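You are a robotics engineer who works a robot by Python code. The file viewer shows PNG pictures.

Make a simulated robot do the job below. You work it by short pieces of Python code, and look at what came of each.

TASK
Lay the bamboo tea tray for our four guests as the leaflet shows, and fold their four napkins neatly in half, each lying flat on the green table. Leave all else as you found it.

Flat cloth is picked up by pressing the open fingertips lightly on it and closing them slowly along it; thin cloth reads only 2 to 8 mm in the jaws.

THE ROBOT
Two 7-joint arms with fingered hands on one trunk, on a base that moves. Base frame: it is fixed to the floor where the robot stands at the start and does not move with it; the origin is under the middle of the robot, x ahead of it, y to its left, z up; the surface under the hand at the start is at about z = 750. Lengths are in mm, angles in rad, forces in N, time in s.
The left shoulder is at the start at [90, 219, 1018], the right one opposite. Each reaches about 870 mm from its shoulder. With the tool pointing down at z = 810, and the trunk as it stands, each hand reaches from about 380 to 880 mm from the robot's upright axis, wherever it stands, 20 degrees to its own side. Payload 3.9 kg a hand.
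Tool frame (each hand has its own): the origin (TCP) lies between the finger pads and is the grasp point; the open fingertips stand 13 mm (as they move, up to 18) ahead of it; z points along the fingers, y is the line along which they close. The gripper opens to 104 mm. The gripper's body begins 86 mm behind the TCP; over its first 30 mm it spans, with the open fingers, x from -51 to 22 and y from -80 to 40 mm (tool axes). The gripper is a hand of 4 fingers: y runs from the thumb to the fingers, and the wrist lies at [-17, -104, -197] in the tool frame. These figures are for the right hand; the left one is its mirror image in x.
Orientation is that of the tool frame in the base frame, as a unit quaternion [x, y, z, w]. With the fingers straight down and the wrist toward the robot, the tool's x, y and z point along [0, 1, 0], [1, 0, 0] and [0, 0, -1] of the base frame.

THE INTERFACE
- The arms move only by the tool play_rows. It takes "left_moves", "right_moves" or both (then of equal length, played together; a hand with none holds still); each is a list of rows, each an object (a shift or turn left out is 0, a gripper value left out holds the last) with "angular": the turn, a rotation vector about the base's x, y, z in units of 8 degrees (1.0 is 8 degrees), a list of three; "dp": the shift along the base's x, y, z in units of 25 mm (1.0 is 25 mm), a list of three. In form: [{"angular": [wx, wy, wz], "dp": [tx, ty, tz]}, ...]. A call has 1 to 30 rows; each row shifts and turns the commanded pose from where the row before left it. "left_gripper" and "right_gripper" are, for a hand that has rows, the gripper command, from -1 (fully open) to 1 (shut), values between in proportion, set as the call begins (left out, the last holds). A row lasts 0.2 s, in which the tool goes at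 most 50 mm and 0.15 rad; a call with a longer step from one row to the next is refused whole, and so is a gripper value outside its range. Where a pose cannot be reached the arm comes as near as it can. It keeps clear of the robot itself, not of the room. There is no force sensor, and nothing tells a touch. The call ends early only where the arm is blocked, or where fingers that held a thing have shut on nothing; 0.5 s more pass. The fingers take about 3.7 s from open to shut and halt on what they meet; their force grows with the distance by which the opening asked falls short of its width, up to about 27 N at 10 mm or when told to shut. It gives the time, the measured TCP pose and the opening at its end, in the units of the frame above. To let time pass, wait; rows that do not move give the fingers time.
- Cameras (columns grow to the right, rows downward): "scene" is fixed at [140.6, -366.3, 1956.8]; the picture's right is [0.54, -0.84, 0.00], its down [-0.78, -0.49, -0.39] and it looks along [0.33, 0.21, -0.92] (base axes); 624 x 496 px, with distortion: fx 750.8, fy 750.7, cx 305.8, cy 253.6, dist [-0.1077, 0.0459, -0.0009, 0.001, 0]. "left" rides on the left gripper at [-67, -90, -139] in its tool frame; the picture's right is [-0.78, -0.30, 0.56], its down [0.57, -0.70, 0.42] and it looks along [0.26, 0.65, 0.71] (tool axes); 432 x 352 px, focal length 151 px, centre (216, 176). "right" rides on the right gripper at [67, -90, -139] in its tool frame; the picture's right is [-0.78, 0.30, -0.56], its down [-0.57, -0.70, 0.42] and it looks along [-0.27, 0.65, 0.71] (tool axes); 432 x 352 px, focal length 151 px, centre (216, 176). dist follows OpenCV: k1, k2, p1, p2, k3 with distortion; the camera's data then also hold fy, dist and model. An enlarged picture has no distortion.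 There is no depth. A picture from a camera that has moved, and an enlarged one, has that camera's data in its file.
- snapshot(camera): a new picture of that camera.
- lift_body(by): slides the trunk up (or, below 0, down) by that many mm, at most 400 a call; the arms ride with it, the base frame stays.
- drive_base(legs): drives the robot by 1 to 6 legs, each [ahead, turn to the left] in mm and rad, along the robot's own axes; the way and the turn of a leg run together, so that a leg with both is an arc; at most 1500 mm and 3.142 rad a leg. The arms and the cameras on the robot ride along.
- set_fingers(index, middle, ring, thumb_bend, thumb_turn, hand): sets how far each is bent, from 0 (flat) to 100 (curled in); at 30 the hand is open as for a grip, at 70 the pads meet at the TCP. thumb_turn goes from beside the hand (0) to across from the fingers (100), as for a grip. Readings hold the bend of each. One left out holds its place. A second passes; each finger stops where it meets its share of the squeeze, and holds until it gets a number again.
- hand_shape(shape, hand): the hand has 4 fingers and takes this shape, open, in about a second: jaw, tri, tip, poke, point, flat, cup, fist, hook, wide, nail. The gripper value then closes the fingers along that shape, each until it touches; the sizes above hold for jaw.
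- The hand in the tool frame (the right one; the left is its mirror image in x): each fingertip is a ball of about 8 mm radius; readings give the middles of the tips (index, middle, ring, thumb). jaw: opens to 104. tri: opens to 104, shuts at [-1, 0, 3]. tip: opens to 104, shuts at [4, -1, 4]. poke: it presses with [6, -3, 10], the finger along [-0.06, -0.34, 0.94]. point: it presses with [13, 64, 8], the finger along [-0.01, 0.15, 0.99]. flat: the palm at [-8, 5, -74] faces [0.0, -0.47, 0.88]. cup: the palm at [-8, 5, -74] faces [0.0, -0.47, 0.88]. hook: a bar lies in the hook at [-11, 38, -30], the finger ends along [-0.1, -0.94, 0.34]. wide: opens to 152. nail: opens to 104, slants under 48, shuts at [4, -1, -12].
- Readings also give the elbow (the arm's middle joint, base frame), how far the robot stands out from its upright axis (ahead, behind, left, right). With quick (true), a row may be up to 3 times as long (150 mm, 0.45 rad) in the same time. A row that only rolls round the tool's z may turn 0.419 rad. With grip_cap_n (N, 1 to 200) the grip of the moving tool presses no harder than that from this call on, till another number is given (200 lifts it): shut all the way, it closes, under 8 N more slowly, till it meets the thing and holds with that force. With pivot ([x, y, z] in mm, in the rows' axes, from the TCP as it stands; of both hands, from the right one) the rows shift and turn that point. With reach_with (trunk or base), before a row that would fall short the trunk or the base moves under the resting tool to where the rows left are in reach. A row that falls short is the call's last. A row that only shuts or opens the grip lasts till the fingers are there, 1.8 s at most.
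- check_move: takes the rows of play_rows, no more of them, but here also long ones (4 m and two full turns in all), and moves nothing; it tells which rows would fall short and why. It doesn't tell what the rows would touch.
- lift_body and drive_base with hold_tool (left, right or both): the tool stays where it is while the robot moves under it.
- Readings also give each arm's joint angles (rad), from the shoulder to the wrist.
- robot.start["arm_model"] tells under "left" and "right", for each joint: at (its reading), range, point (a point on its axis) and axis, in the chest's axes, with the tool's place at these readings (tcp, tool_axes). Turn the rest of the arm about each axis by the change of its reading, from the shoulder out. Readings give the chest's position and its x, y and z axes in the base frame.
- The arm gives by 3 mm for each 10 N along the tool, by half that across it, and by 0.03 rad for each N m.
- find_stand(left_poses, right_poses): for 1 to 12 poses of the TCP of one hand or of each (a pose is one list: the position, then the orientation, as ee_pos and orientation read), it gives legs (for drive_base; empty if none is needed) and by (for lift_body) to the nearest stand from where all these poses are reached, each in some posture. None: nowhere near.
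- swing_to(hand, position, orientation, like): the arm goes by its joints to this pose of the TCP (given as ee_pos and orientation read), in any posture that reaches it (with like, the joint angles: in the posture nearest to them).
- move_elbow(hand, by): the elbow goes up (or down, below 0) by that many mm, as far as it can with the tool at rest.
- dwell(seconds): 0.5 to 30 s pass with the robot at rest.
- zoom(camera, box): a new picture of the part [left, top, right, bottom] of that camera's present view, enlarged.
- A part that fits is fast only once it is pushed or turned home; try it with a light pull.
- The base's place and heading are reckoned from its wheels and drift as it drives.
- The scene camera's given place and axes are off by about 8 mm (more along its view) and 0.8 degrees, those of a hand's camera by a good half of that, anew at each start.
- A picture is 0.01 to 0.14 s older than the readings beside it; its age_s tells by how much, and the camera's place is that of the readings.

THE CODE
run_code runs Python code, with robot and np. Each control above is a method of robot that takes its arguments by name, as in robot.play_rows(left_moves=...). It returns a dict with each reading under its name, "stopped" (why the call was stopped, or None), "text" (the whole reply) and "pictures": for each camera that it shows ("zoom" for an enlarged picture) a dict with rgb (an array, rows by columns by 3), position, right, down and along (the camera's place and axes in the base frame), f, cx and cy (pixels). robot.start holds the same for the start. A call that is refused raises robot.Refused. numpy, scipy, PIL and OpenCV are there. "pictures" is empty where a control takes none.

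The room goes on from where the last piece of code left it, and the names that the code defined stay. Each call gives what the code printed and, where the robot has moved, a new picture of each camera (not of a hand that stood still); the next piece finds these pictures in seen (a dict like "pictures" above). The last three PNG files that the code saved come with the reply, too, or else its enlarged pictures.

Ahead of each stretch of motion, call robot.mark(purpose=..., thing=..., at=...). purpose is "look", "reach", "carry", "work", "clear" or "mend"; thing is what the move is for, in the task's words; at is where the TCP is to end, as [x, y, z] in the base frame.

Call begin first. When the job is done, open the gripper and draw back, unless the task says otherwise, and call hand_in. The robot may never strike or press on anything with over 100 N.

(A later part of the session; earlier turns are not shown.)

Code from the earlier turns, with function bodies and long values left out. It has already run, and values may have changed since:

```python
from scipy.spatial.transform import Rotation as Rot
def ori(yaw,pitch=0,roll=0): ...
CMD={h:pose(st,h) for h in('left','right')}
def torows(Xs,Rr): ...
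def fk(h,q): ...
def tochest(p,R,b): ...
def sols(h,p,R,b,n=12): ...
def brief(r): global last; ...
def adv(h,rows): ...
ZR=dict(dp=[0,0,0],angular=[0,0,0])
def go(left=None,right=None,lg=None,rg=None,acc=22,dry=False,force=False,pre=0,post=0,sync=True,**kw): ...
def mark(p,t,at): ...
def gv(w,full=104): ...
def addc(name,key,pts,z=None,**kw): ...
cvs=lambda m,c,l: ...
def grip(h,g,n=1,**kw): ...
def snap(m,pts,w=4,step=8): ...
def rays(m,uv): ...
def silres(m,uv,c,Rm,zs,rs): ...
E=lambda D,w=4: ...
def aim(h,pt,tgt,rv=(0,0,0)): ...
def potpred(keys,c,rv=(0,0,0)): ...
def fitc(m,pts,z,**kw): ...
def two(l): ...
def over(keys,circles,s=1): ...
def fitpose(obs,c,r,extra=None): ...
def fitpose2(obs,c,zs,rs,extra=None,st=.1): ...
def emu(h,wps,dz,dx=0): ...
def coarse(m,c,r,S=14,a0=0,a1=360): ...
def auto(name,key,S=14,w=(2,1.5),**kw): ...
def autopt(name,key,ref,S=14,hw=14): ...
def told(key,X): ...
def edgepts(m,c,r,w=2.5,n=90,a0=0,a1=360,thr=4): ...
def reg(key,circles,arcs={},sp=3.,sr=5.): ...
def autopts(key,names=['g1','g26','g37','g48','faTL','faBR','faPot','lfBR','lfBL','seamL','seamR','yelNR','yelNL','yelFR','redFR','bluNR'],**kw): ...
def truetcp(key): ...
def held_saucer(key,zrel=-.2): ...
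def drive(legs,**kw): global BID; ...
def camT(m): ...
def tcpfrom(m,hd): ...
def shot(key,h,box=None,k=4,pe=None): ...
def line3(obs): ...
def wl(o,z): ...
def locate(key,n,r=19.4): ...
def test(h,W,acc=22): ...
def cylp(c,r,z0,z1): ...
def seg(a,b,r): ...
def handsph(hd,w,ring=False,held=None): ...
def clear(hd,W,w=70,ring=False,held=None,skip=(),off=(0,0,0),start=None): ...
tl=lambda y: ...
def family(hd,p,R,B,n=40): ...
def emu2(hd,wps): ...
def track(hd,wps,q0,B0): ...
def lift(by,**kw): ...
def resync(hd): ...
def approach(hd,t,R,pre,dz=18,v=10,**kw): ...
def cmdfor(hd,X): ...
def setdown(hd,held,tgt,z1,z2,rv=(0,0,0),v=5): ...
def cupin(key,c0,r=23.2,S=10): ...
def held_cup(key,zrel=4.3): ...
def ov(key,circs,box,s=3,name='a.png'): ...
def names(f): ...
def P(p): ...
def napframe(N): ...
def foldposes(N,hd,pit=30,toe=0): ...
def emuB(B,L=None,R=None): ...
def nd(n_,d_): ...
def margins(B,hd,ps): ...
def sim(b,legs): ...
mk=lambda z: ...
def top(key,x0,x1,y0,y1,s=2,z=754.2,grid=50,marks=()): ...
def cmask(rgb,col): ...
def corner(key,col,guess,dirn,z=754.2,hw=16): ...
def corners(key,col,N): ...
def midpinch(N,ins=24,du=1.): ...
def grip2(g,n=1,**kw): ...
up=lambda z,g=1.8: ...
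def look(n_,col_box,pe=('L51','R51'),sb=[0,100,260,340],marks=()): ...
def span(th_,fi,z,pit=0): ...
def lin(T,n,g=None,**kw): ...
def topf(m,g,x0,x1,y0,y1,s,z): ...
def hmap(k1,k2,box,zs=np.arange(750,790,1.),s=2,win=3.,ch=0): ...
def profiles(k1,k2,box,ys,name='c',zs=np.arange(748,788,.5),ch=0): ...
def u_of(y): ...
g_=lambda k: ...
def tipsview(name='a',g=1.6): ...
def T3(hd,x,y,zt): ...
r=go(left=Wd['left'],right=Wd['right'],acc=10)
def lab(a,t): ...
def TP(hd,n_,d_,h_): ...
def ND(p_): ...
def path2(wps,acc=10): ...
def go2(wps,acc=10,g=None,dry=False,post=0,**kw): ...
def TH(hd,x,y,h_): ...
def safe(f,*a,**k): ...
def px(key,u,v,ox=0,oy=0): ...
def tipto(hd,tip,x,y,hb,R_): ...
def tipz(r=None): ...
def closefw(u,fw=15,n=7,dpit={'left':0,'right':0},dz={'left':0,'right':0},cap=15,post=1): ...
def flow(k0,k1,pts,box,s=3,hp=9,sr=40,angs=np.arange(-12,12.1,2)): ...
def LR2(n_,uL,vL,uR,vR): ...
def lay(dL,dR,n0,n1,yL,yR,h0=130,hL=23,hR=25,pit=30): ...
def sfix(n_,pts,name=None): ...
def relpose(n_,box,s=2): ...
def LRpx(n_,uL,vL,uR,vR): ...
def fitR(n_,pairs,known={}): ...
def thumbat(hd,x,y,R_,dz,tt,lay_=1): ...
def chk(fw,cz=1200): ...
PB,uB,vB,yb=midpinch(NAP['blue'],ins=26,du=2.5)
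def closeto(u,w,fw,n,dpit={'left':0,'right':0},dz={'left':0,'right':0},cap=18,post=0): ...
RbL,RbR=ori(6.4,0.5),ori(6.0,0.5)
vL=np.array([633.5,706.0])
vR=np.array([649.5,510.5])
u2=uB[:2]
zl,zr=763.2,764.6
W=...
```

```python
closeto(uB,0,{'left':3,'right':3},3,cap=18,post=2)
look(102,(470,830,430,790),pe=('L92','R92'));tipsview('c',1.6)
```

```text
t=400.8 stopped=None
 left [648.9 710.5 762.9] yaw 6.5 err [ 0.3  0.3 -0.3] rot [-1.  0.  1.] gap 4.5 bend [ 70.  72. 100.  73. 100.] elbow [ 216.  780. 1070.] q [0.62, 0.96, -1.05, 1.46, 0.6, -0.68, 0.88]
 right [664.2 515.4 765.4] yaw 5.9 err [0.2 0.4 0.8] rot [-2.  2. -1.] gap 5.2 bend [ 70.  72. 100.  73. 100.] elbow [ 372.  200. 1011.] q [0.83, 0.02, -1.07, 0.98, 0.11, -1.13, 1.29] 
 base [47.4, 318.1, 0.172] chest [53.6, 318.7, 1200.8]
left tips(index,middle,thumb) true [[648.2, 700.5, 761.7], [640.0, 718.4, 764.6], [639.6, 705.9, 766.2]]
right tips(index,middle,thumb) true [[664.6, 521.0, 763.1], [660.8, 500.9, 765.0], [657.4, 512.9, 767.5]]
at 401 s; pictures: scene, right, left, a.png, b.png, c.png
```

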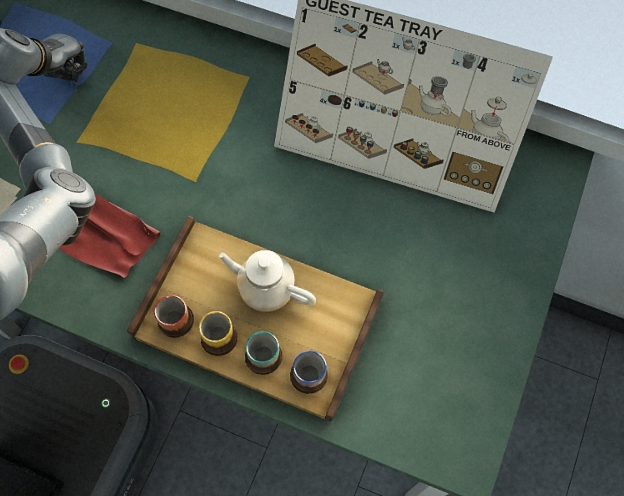

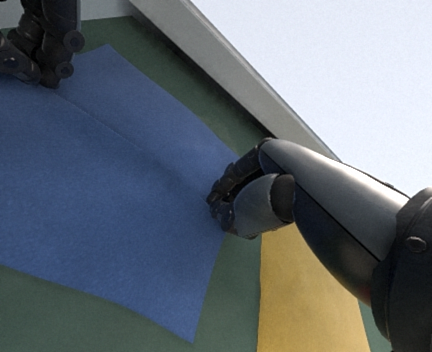

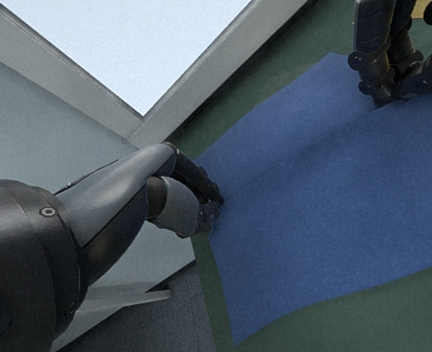

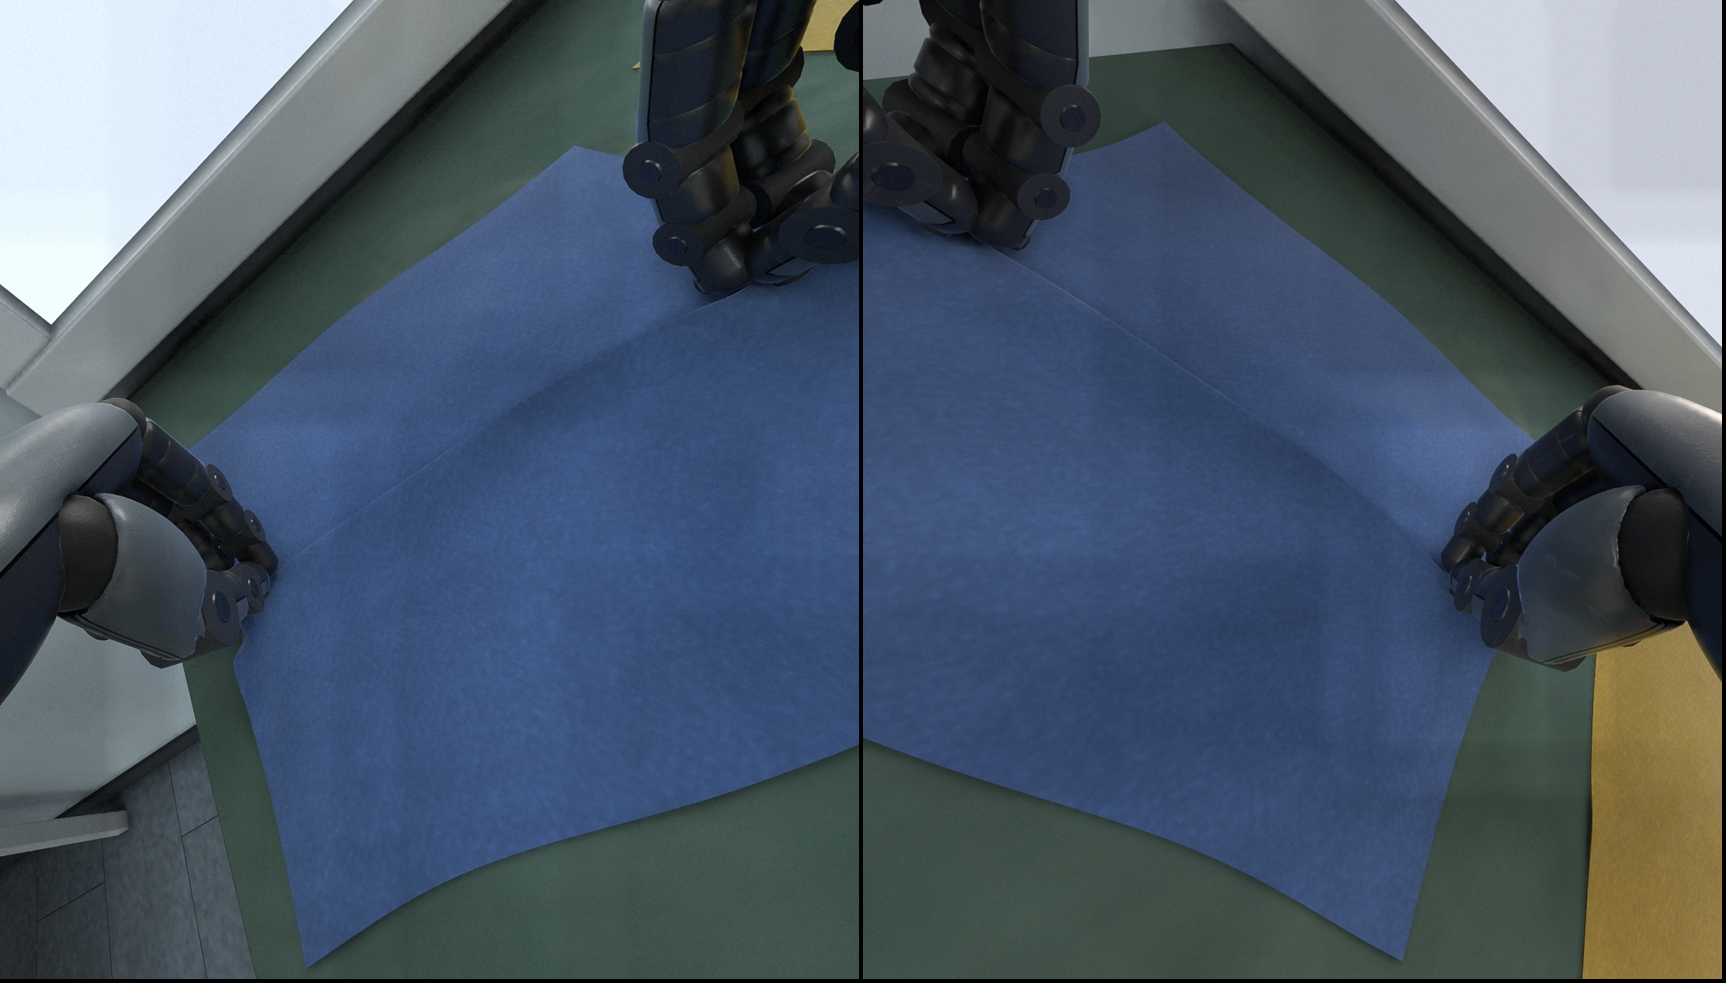

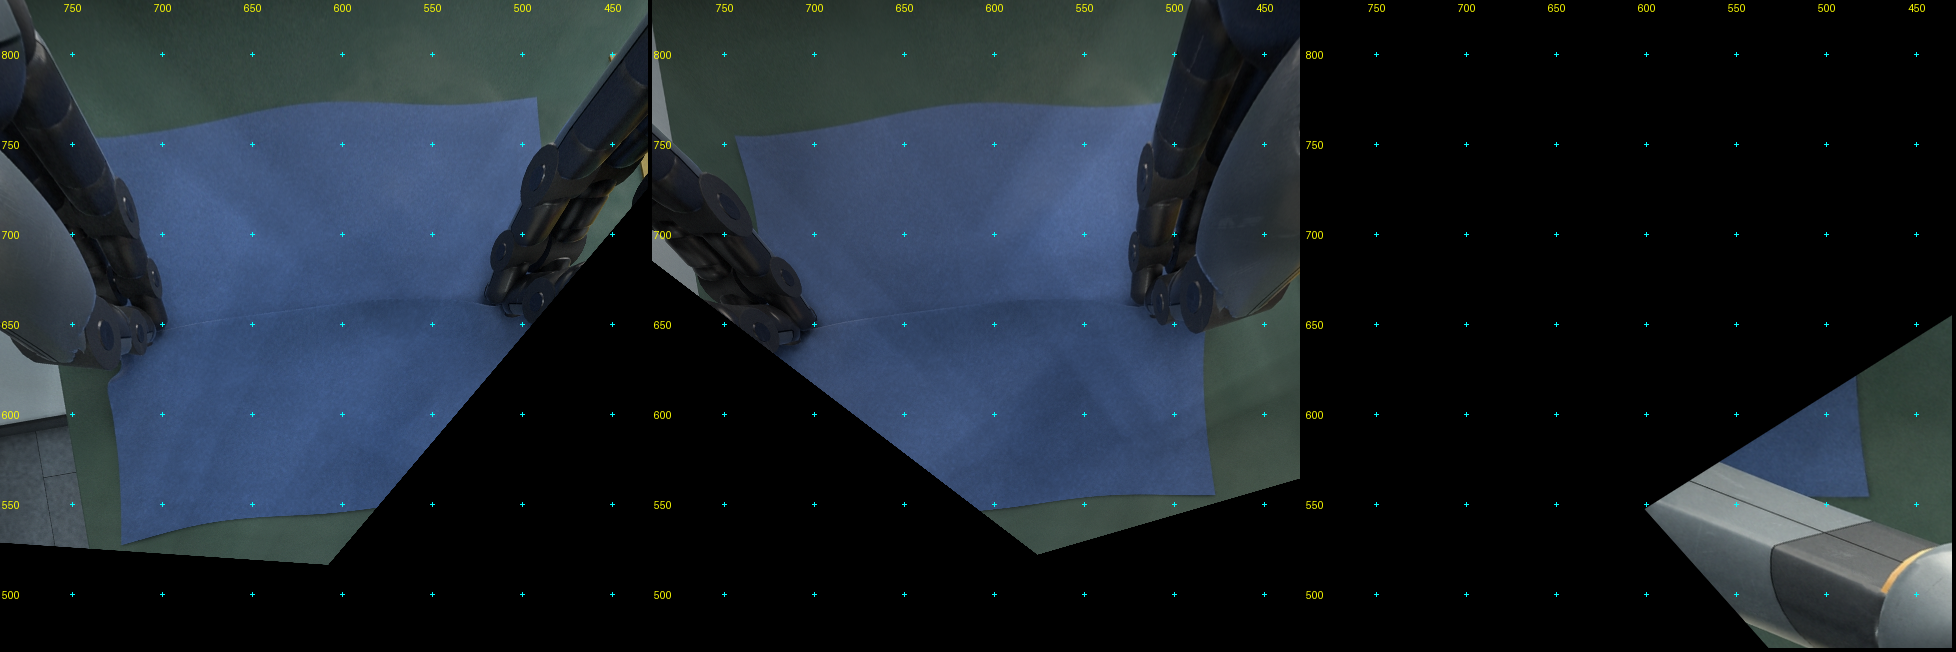

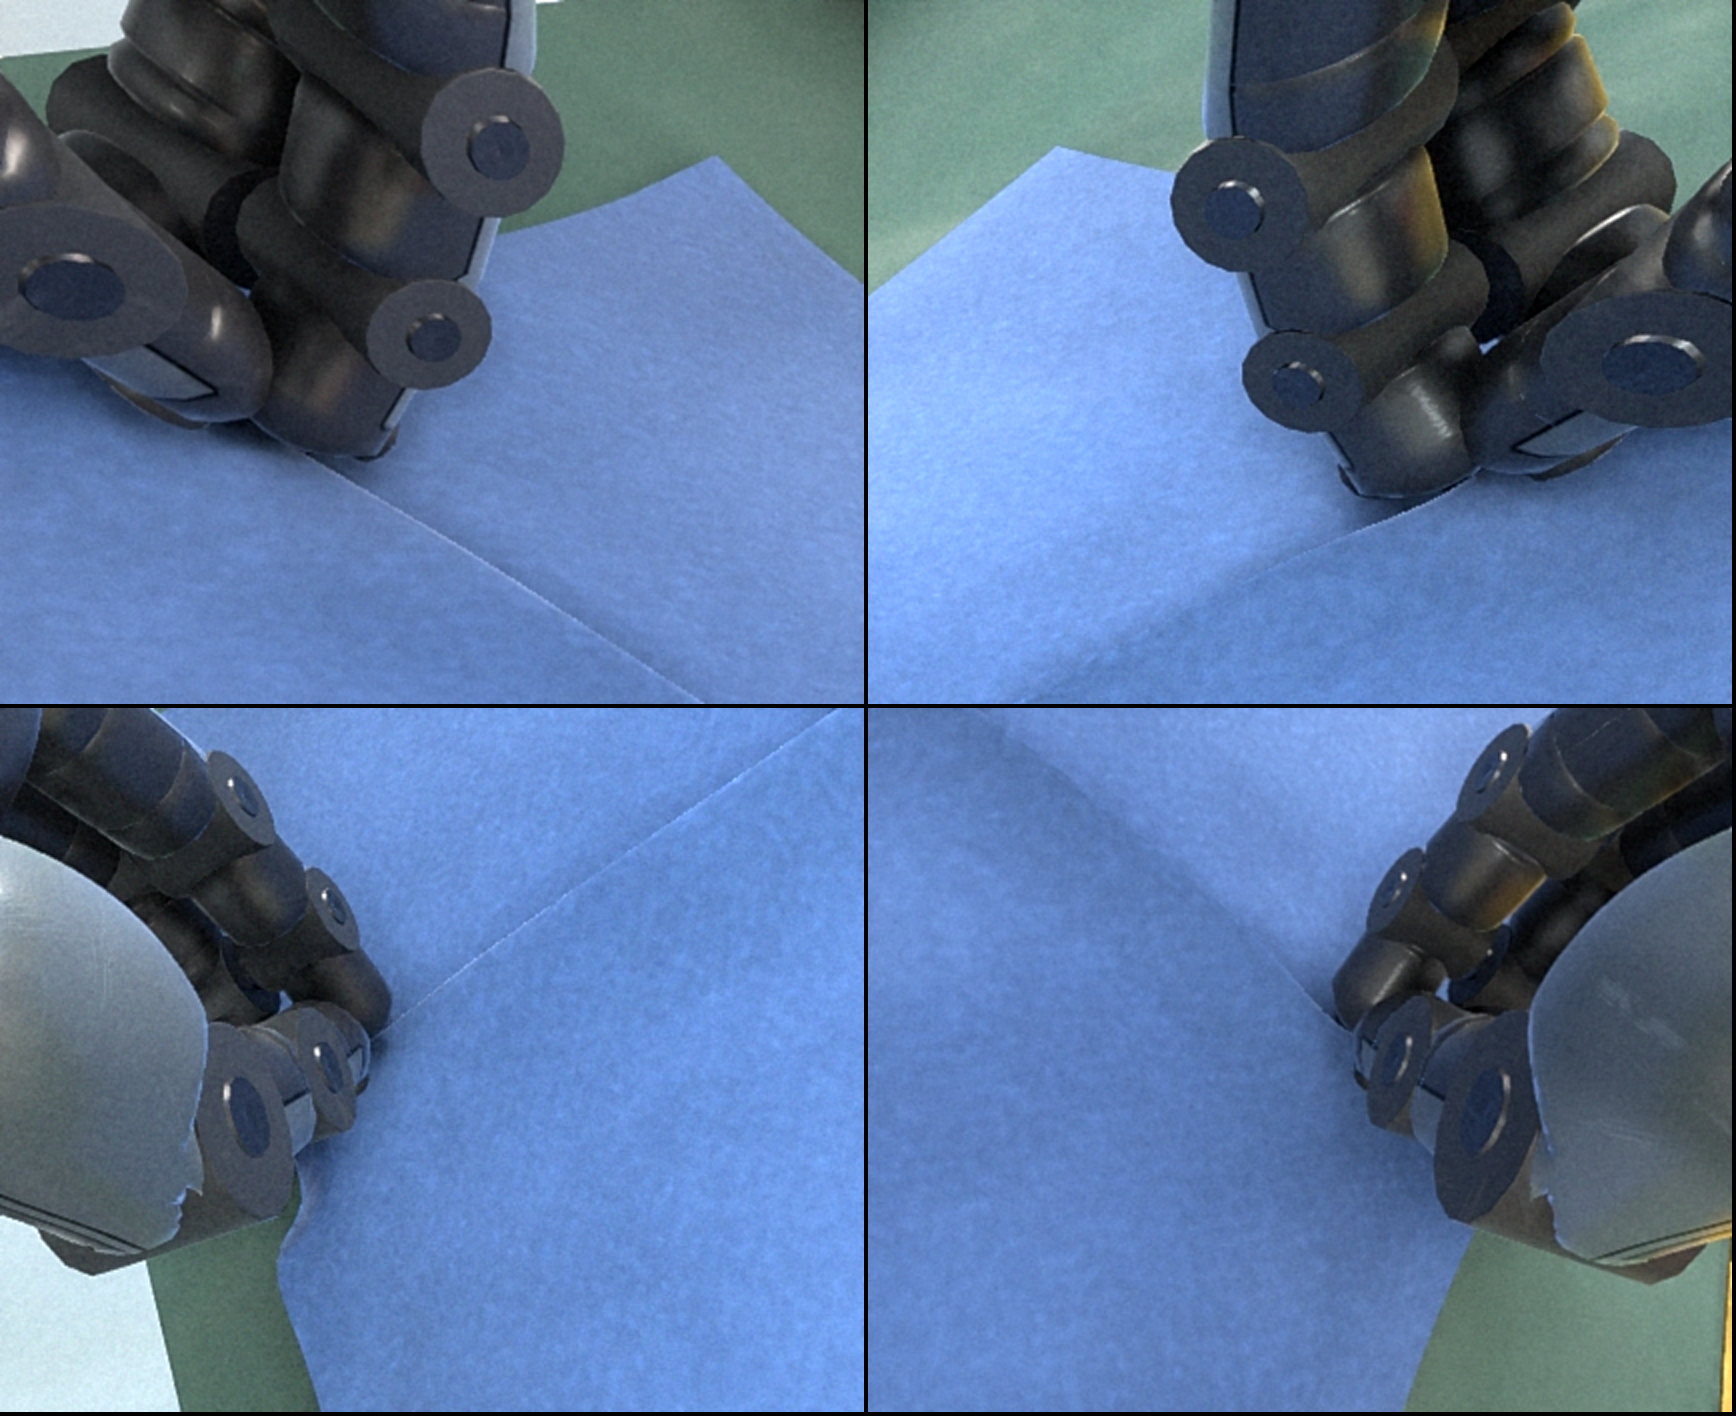

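```python
aL=np.array([645.5,706.5]);aR=np.array([659.,510.5])
RbL,RbR=ori(6.4,1.1),ori(6.0,1.3)
W=[(CMD['left'][0]+[1,0,14],RbL,CMD['right'][0]+[1,0,14],RbR,8,3),
   (T3('left',*(aL+1*u2),zl+17),RbL,T3('right',*(aR+1*u2),zr+17),RbR,2.5,0)]
mark('mend','blue napkin',T3('right',*(aR+1*u2),zr))
safe(go2,W,acc=10,g=gv(36));tipz()
look(103,(470,830,430,790),pe=('L92','R92'))
```

```text
5 rows; hand distance 196.2..196.5 
t=402.5 stopped=None
 left [656.9 710.2 778.9] yaw 6.3 err [ 0.8 -0.  -1.3] rot [-4. -1. -1.] gap 34.5 bend [ 56.  56.  95.  58. 100.] elbow [ 218.  782. 1075.] q [0.64, 0.97, -1.03, 1.48, 0.62, -0.69, 0.87]
 right [669.2 514.8 781.4] yaw 5.9 err [ 0.2  0.3 -0.2] rot [-0.  7. -1.] gap 36.7 bend [ 56.  56.  95.  56. 100.] elbow [ 375.  196. 1013.] q [0.83, 0.03, -1.05, 1.02, 0.11, -1.16, 1.28] 
 base [47.4, 318.1, 0.172] chest [53.9, 319.0, 1200.8]
left tips(index,middle,thumb) true [[673.1, 699.8, 776.8], [671.5, 720.1, 777.1], [620.3, 703.6, 777.0]]
right tips(index,middle,thumb) true [[684.5, 521.9, 778.3], [687.7, 502.8, 778.6], [633.0, 508.0, 779.3]]
at 403 s; pictures: scene, right, left, a.png, b.png
```

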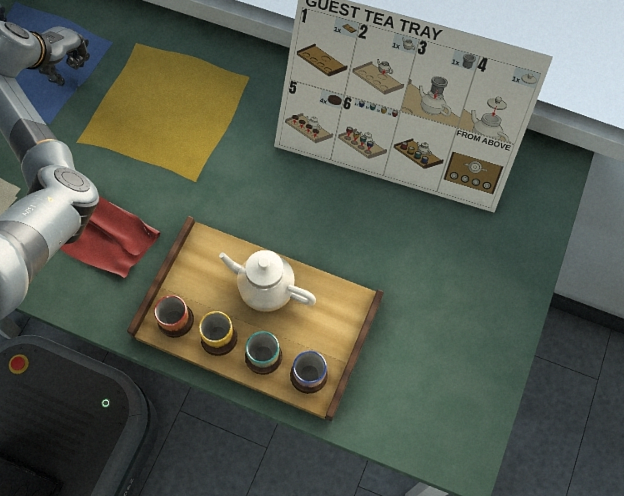

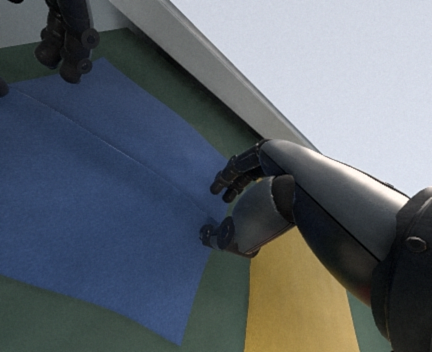

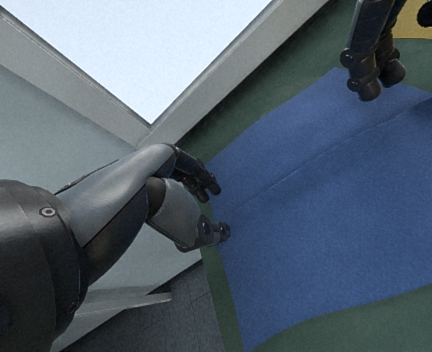

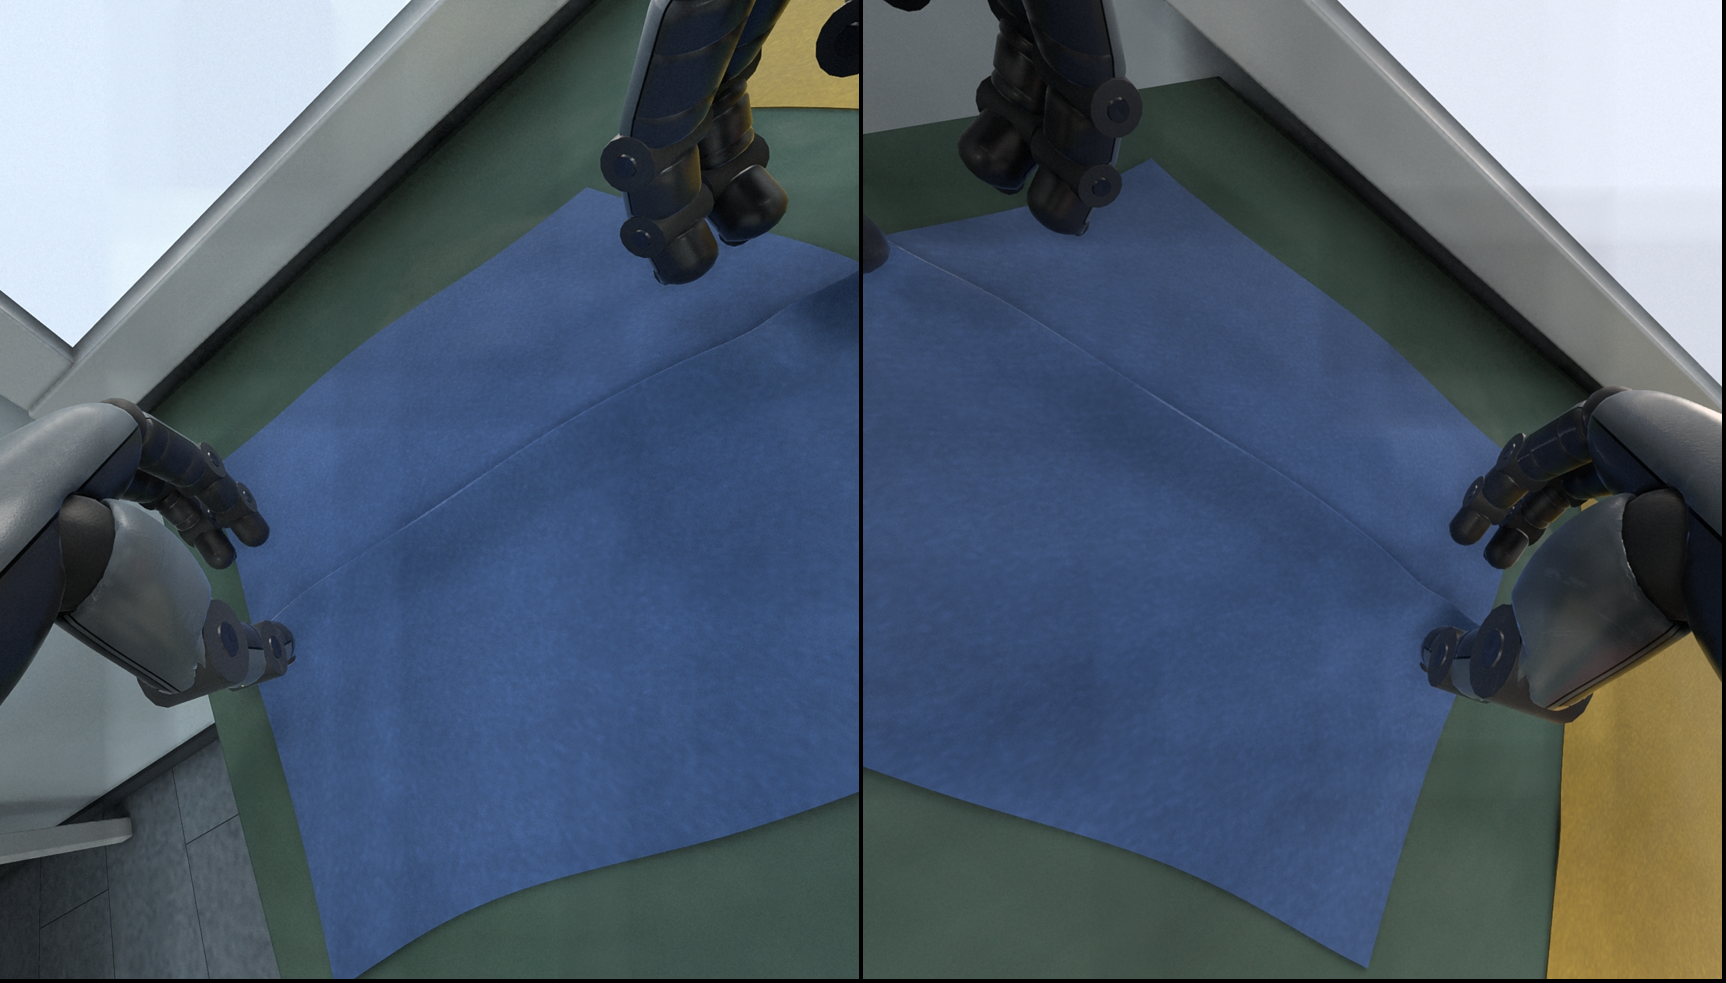

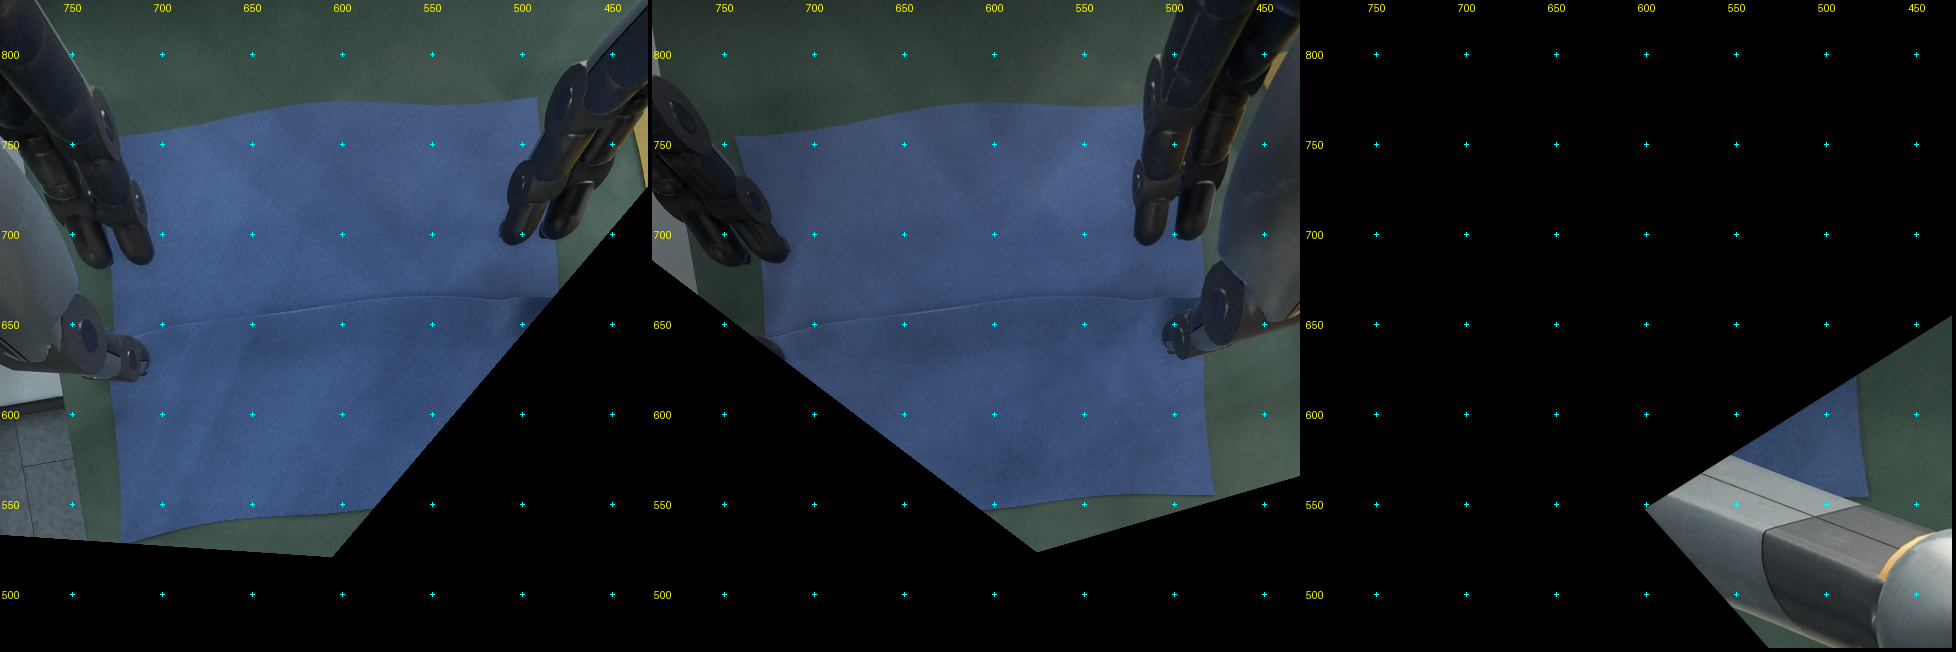

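```python
RbL,RbR=ori(6.4,0.8),ori(6.0,1.2)
W=[(T3('left',*(aL+0*u2),zl+5),RbL,T3('right',*(aR+0*u2),zr+5),RbR,7,0),
   (T3('left',*(aL+0*u2),zl-.2),RbL,T3('right',*(aR+0*u2),zr-.2),RbR,3.5,0)]
safe(go2,W,acc=10);tipz()
closeto(uB,64,-14,5,dpit={'left':-.2,'right':-.3},cap=25)
look(104,(470,830,430,790),pe=('L92','R92'))
```

```text
4 rows; hand distance 196.5..196.5 
t=403.8 stopped=None
 left [655.6 710.5 763.6] yaw 6.3 err [0.5 0.4 0.6] rot [-3. -6. -1.] gap 34.6 bend [ 56.  56.  95.  57. 100.] elbow [ 219.  776. 1067.] q [0.63, 0.94, -1.04, 1.44, 0.6, -0.67, 0.87]
 right [668.1 515.2 766.2] yaw 6.0 err [0.1 0.8 1.8] rot [3. 6. 0.] gap 36.9 bend [ 56.  56.  95.  56. 100.] elbow [ 372.  201. 1011.] q [0.83, 0.01, -1.07, 0.97, 0.1, -1.12, 1.29] 
 base [47.4, 318.1, 0.172] chest [53.1, 318.6, 1201.0]
left tips(index,middle,thumb) true [[671.8, 700.1, 761.5], [670.2, 720.4, 761.8], [620.2, 704.6, 761.8]]
right tips(index,middle,thumb) true [[683.3, 522.3, 763.1], [686.6, 503.2, 763.4], [633.1, 509.0, 763.4]]
t=405.3 stopped=None
 left [640.  709.2 763.5] yaw 6.3 err [-1.2  0.7  0.5] rot [-1.  2. -1.] gap 47.1 bend [ 53.  54.  98.  51. 100.] elbow [ 208.  783. 1069.] q [0.6, 0.97, -1.03, 1.5, 0.58, -0.69, 0.89]
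 right [653.7 513.2 766.4] yaw 6.0 err [-0.4  0.4  2. ] rot [3. 0. 0.] gap 53.1 bend [ 49.  48.  96.  51. 100.] elbow [ 367.  192. 1003.] q [0.79, 0.03, -1.07, 1.04, 0.07, -1.16, 1.3] 
 base [47.3, 318.0, 0.172] chest [52.4, 318.2, 1200.8]
left tips(index,middle,thumb) true [[660.4, 699.6, 761.6], [659.3, 719.8, 762.4], [600.5, 702.8, 762.1]]
right tips(index,middle,thumb) true [[678.5, 522.9, 764.4], [681.4, 501.9, 763.5], [612.8, 506.7, 764.0]]
at 406 s; pictures: scene, right, left, a.png, b.png
```

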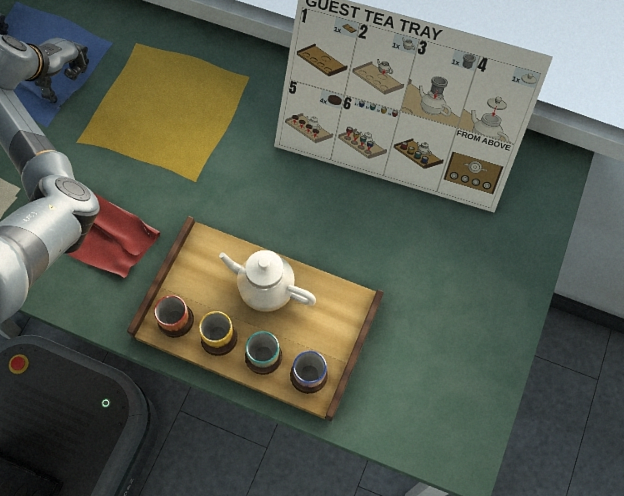

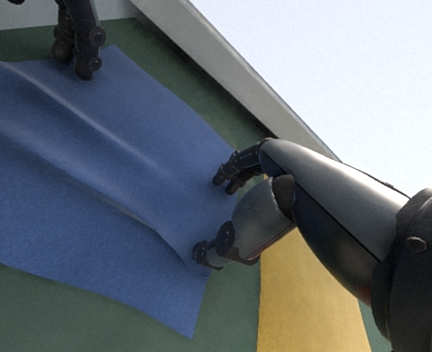

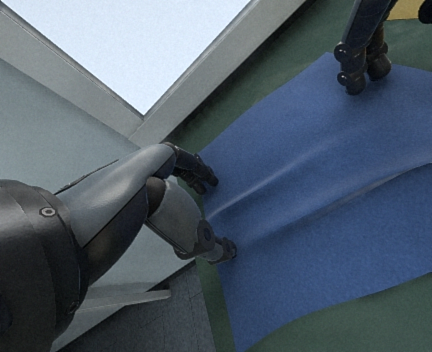

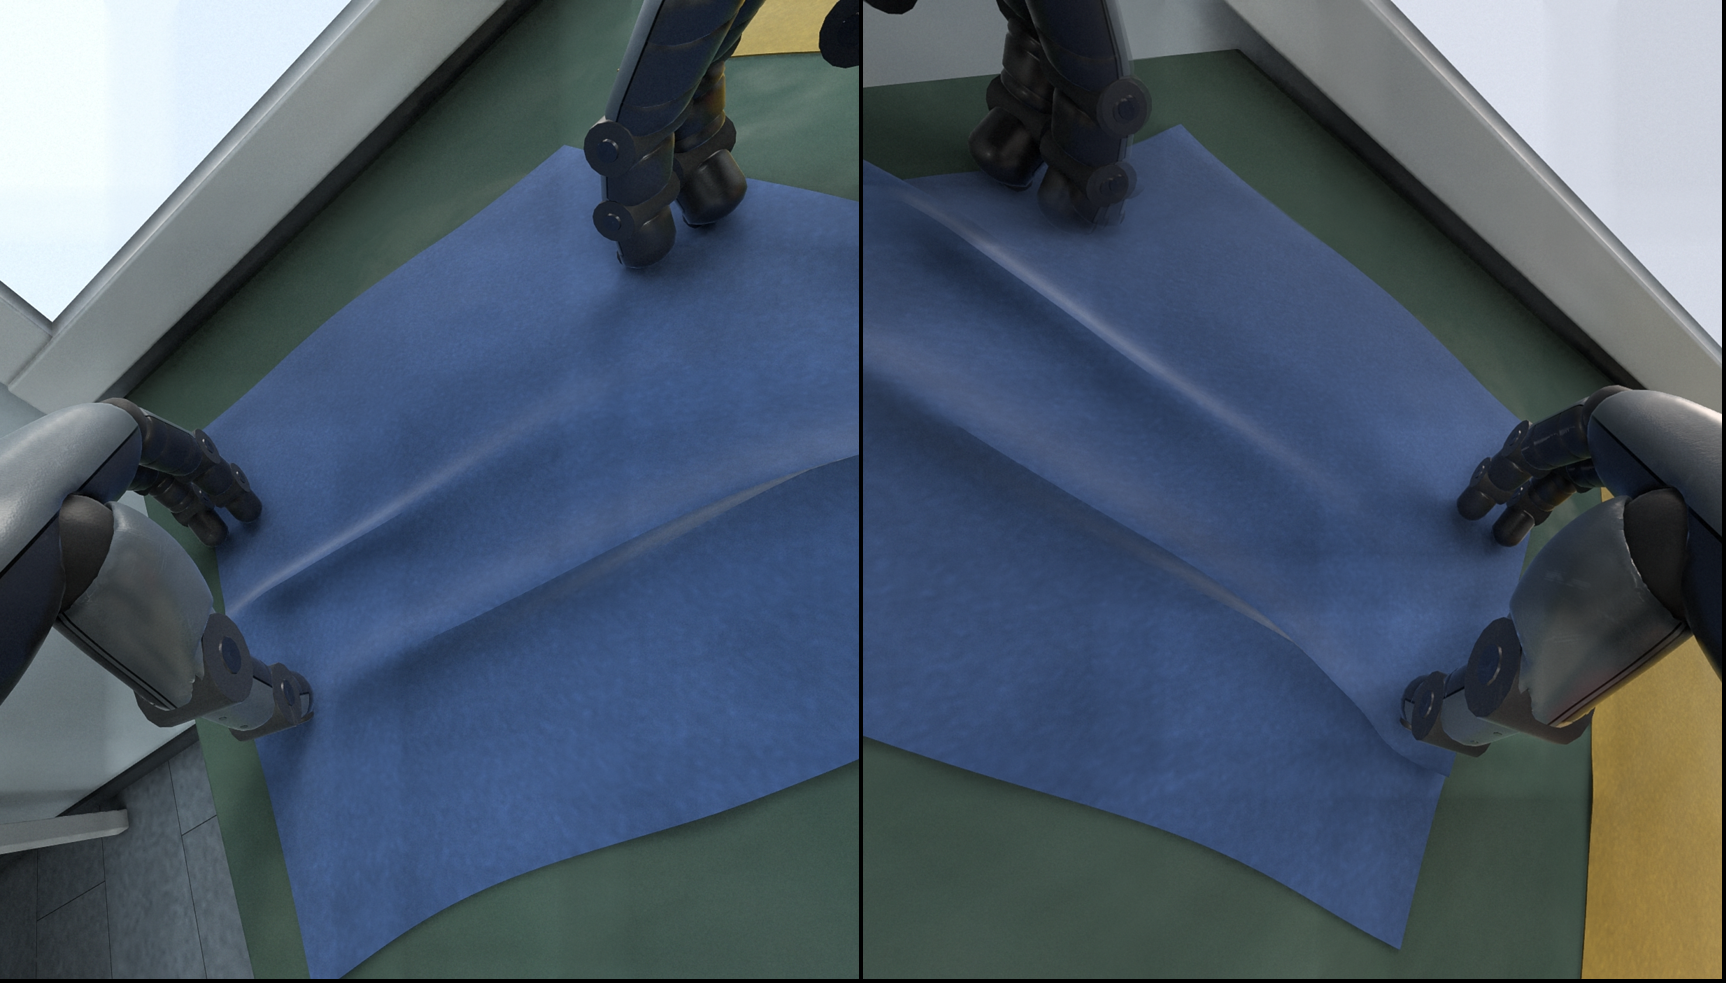

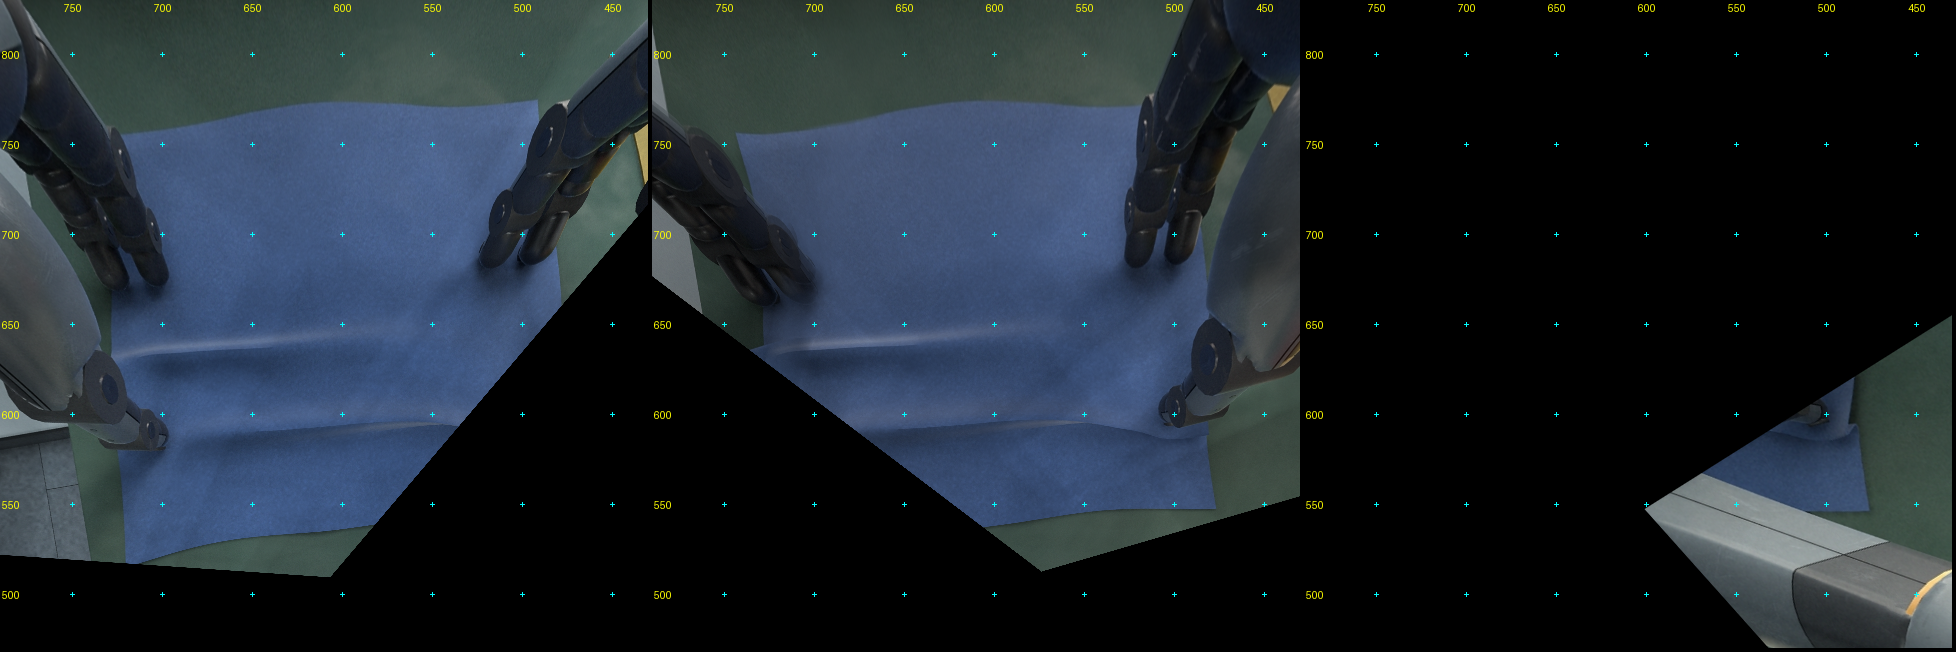

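```python
def closeramp(u,w0,fw,p0,off=1.15,cap=20,post=2,dz=0.):
    n=int(np.ceil(w0/5.6));a={};rows={}
    for hd in('left','right'):
        P0,R0=CMD[hd];v=np.array([-u[1],u[0],0.]);f_=fw[hd] if isinstance(fw,dict) else fw;X=[P0];RR=[R0]
        for i in range(1,n+1):
            sp=max(w0*(1-(i+1)/n),0)+16;k=min(1,i/3)
            dp=k*max(np.degrees(off/sp)-p0,0)
            X.append(P0+np.r_[u[:2],0]*f_*i/n+[0,0,dz*k]);RR.append(Rot.from_rotvec(-np.radians(dp)*v)*R0)
        rows[hd]=torows(np.array(X),Rot.concatenate(RR))+[ZR]*post;a[hd+'_moves']=rows[hd];a[hd+'_gripper']=1.
    r=robot.play_rows(**a,grip_cap_n=cap)
    for hd in rows: CMD[hd]=adv(hd,rows[hd])
    brief(r);tipz(r)
    if r['stopped']: resync('left');resync('right');print('resynced')
mark('mend','blue napkin',CMD['right'][0]+18*uB)
closeramp(uB,65,{'left':17,'right':18},0.6)
look(105,(470,830,430,790),pe=('L92','R92'));tipsview('c',1.6)
```

```text
t=409.0 stopped=None
 left [656.4 710.8 765.4] yaw 6.4 err [-1.7  0.4  2.4] rot [-2.  9.  0.] gap 64.3 bend [45. 45. 95. 45. 99.] elbow [ 214.  777. 1064.] q [0.61, 0.94, -1.03, 1.44, 0.52, -0.63, 0.92]
 right [669.6 516.1 768.1] yaw 6.4 err [-2.4  1.3  3.7] rot [ 6. 12.  7.] gap 63.6 bend [46. 45. 95. 46. 99.] elbow [ 372.  196. 1011.] q [0.82, 0.03, -1.1, 0.98, 0.06, -1.09, 1.34] 
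 base [47.4, 318.1, 0.172] chest [51.1, 317.8, 1201.4]
left tips(index,middle,thumb) true [[687.0, 701.9, 765.6], [685.5, 723.1, 765.3], [605.4, 702.0, 761.6]]
right tips(index,middle,thumb) true [[697.4, 526.7, 767.5], [701.8, 505.9, 767.4], [619.7, 507.2, 763.2]]
at 418 s; pictures: scene, right, left, a.png, b.png, c.png
```

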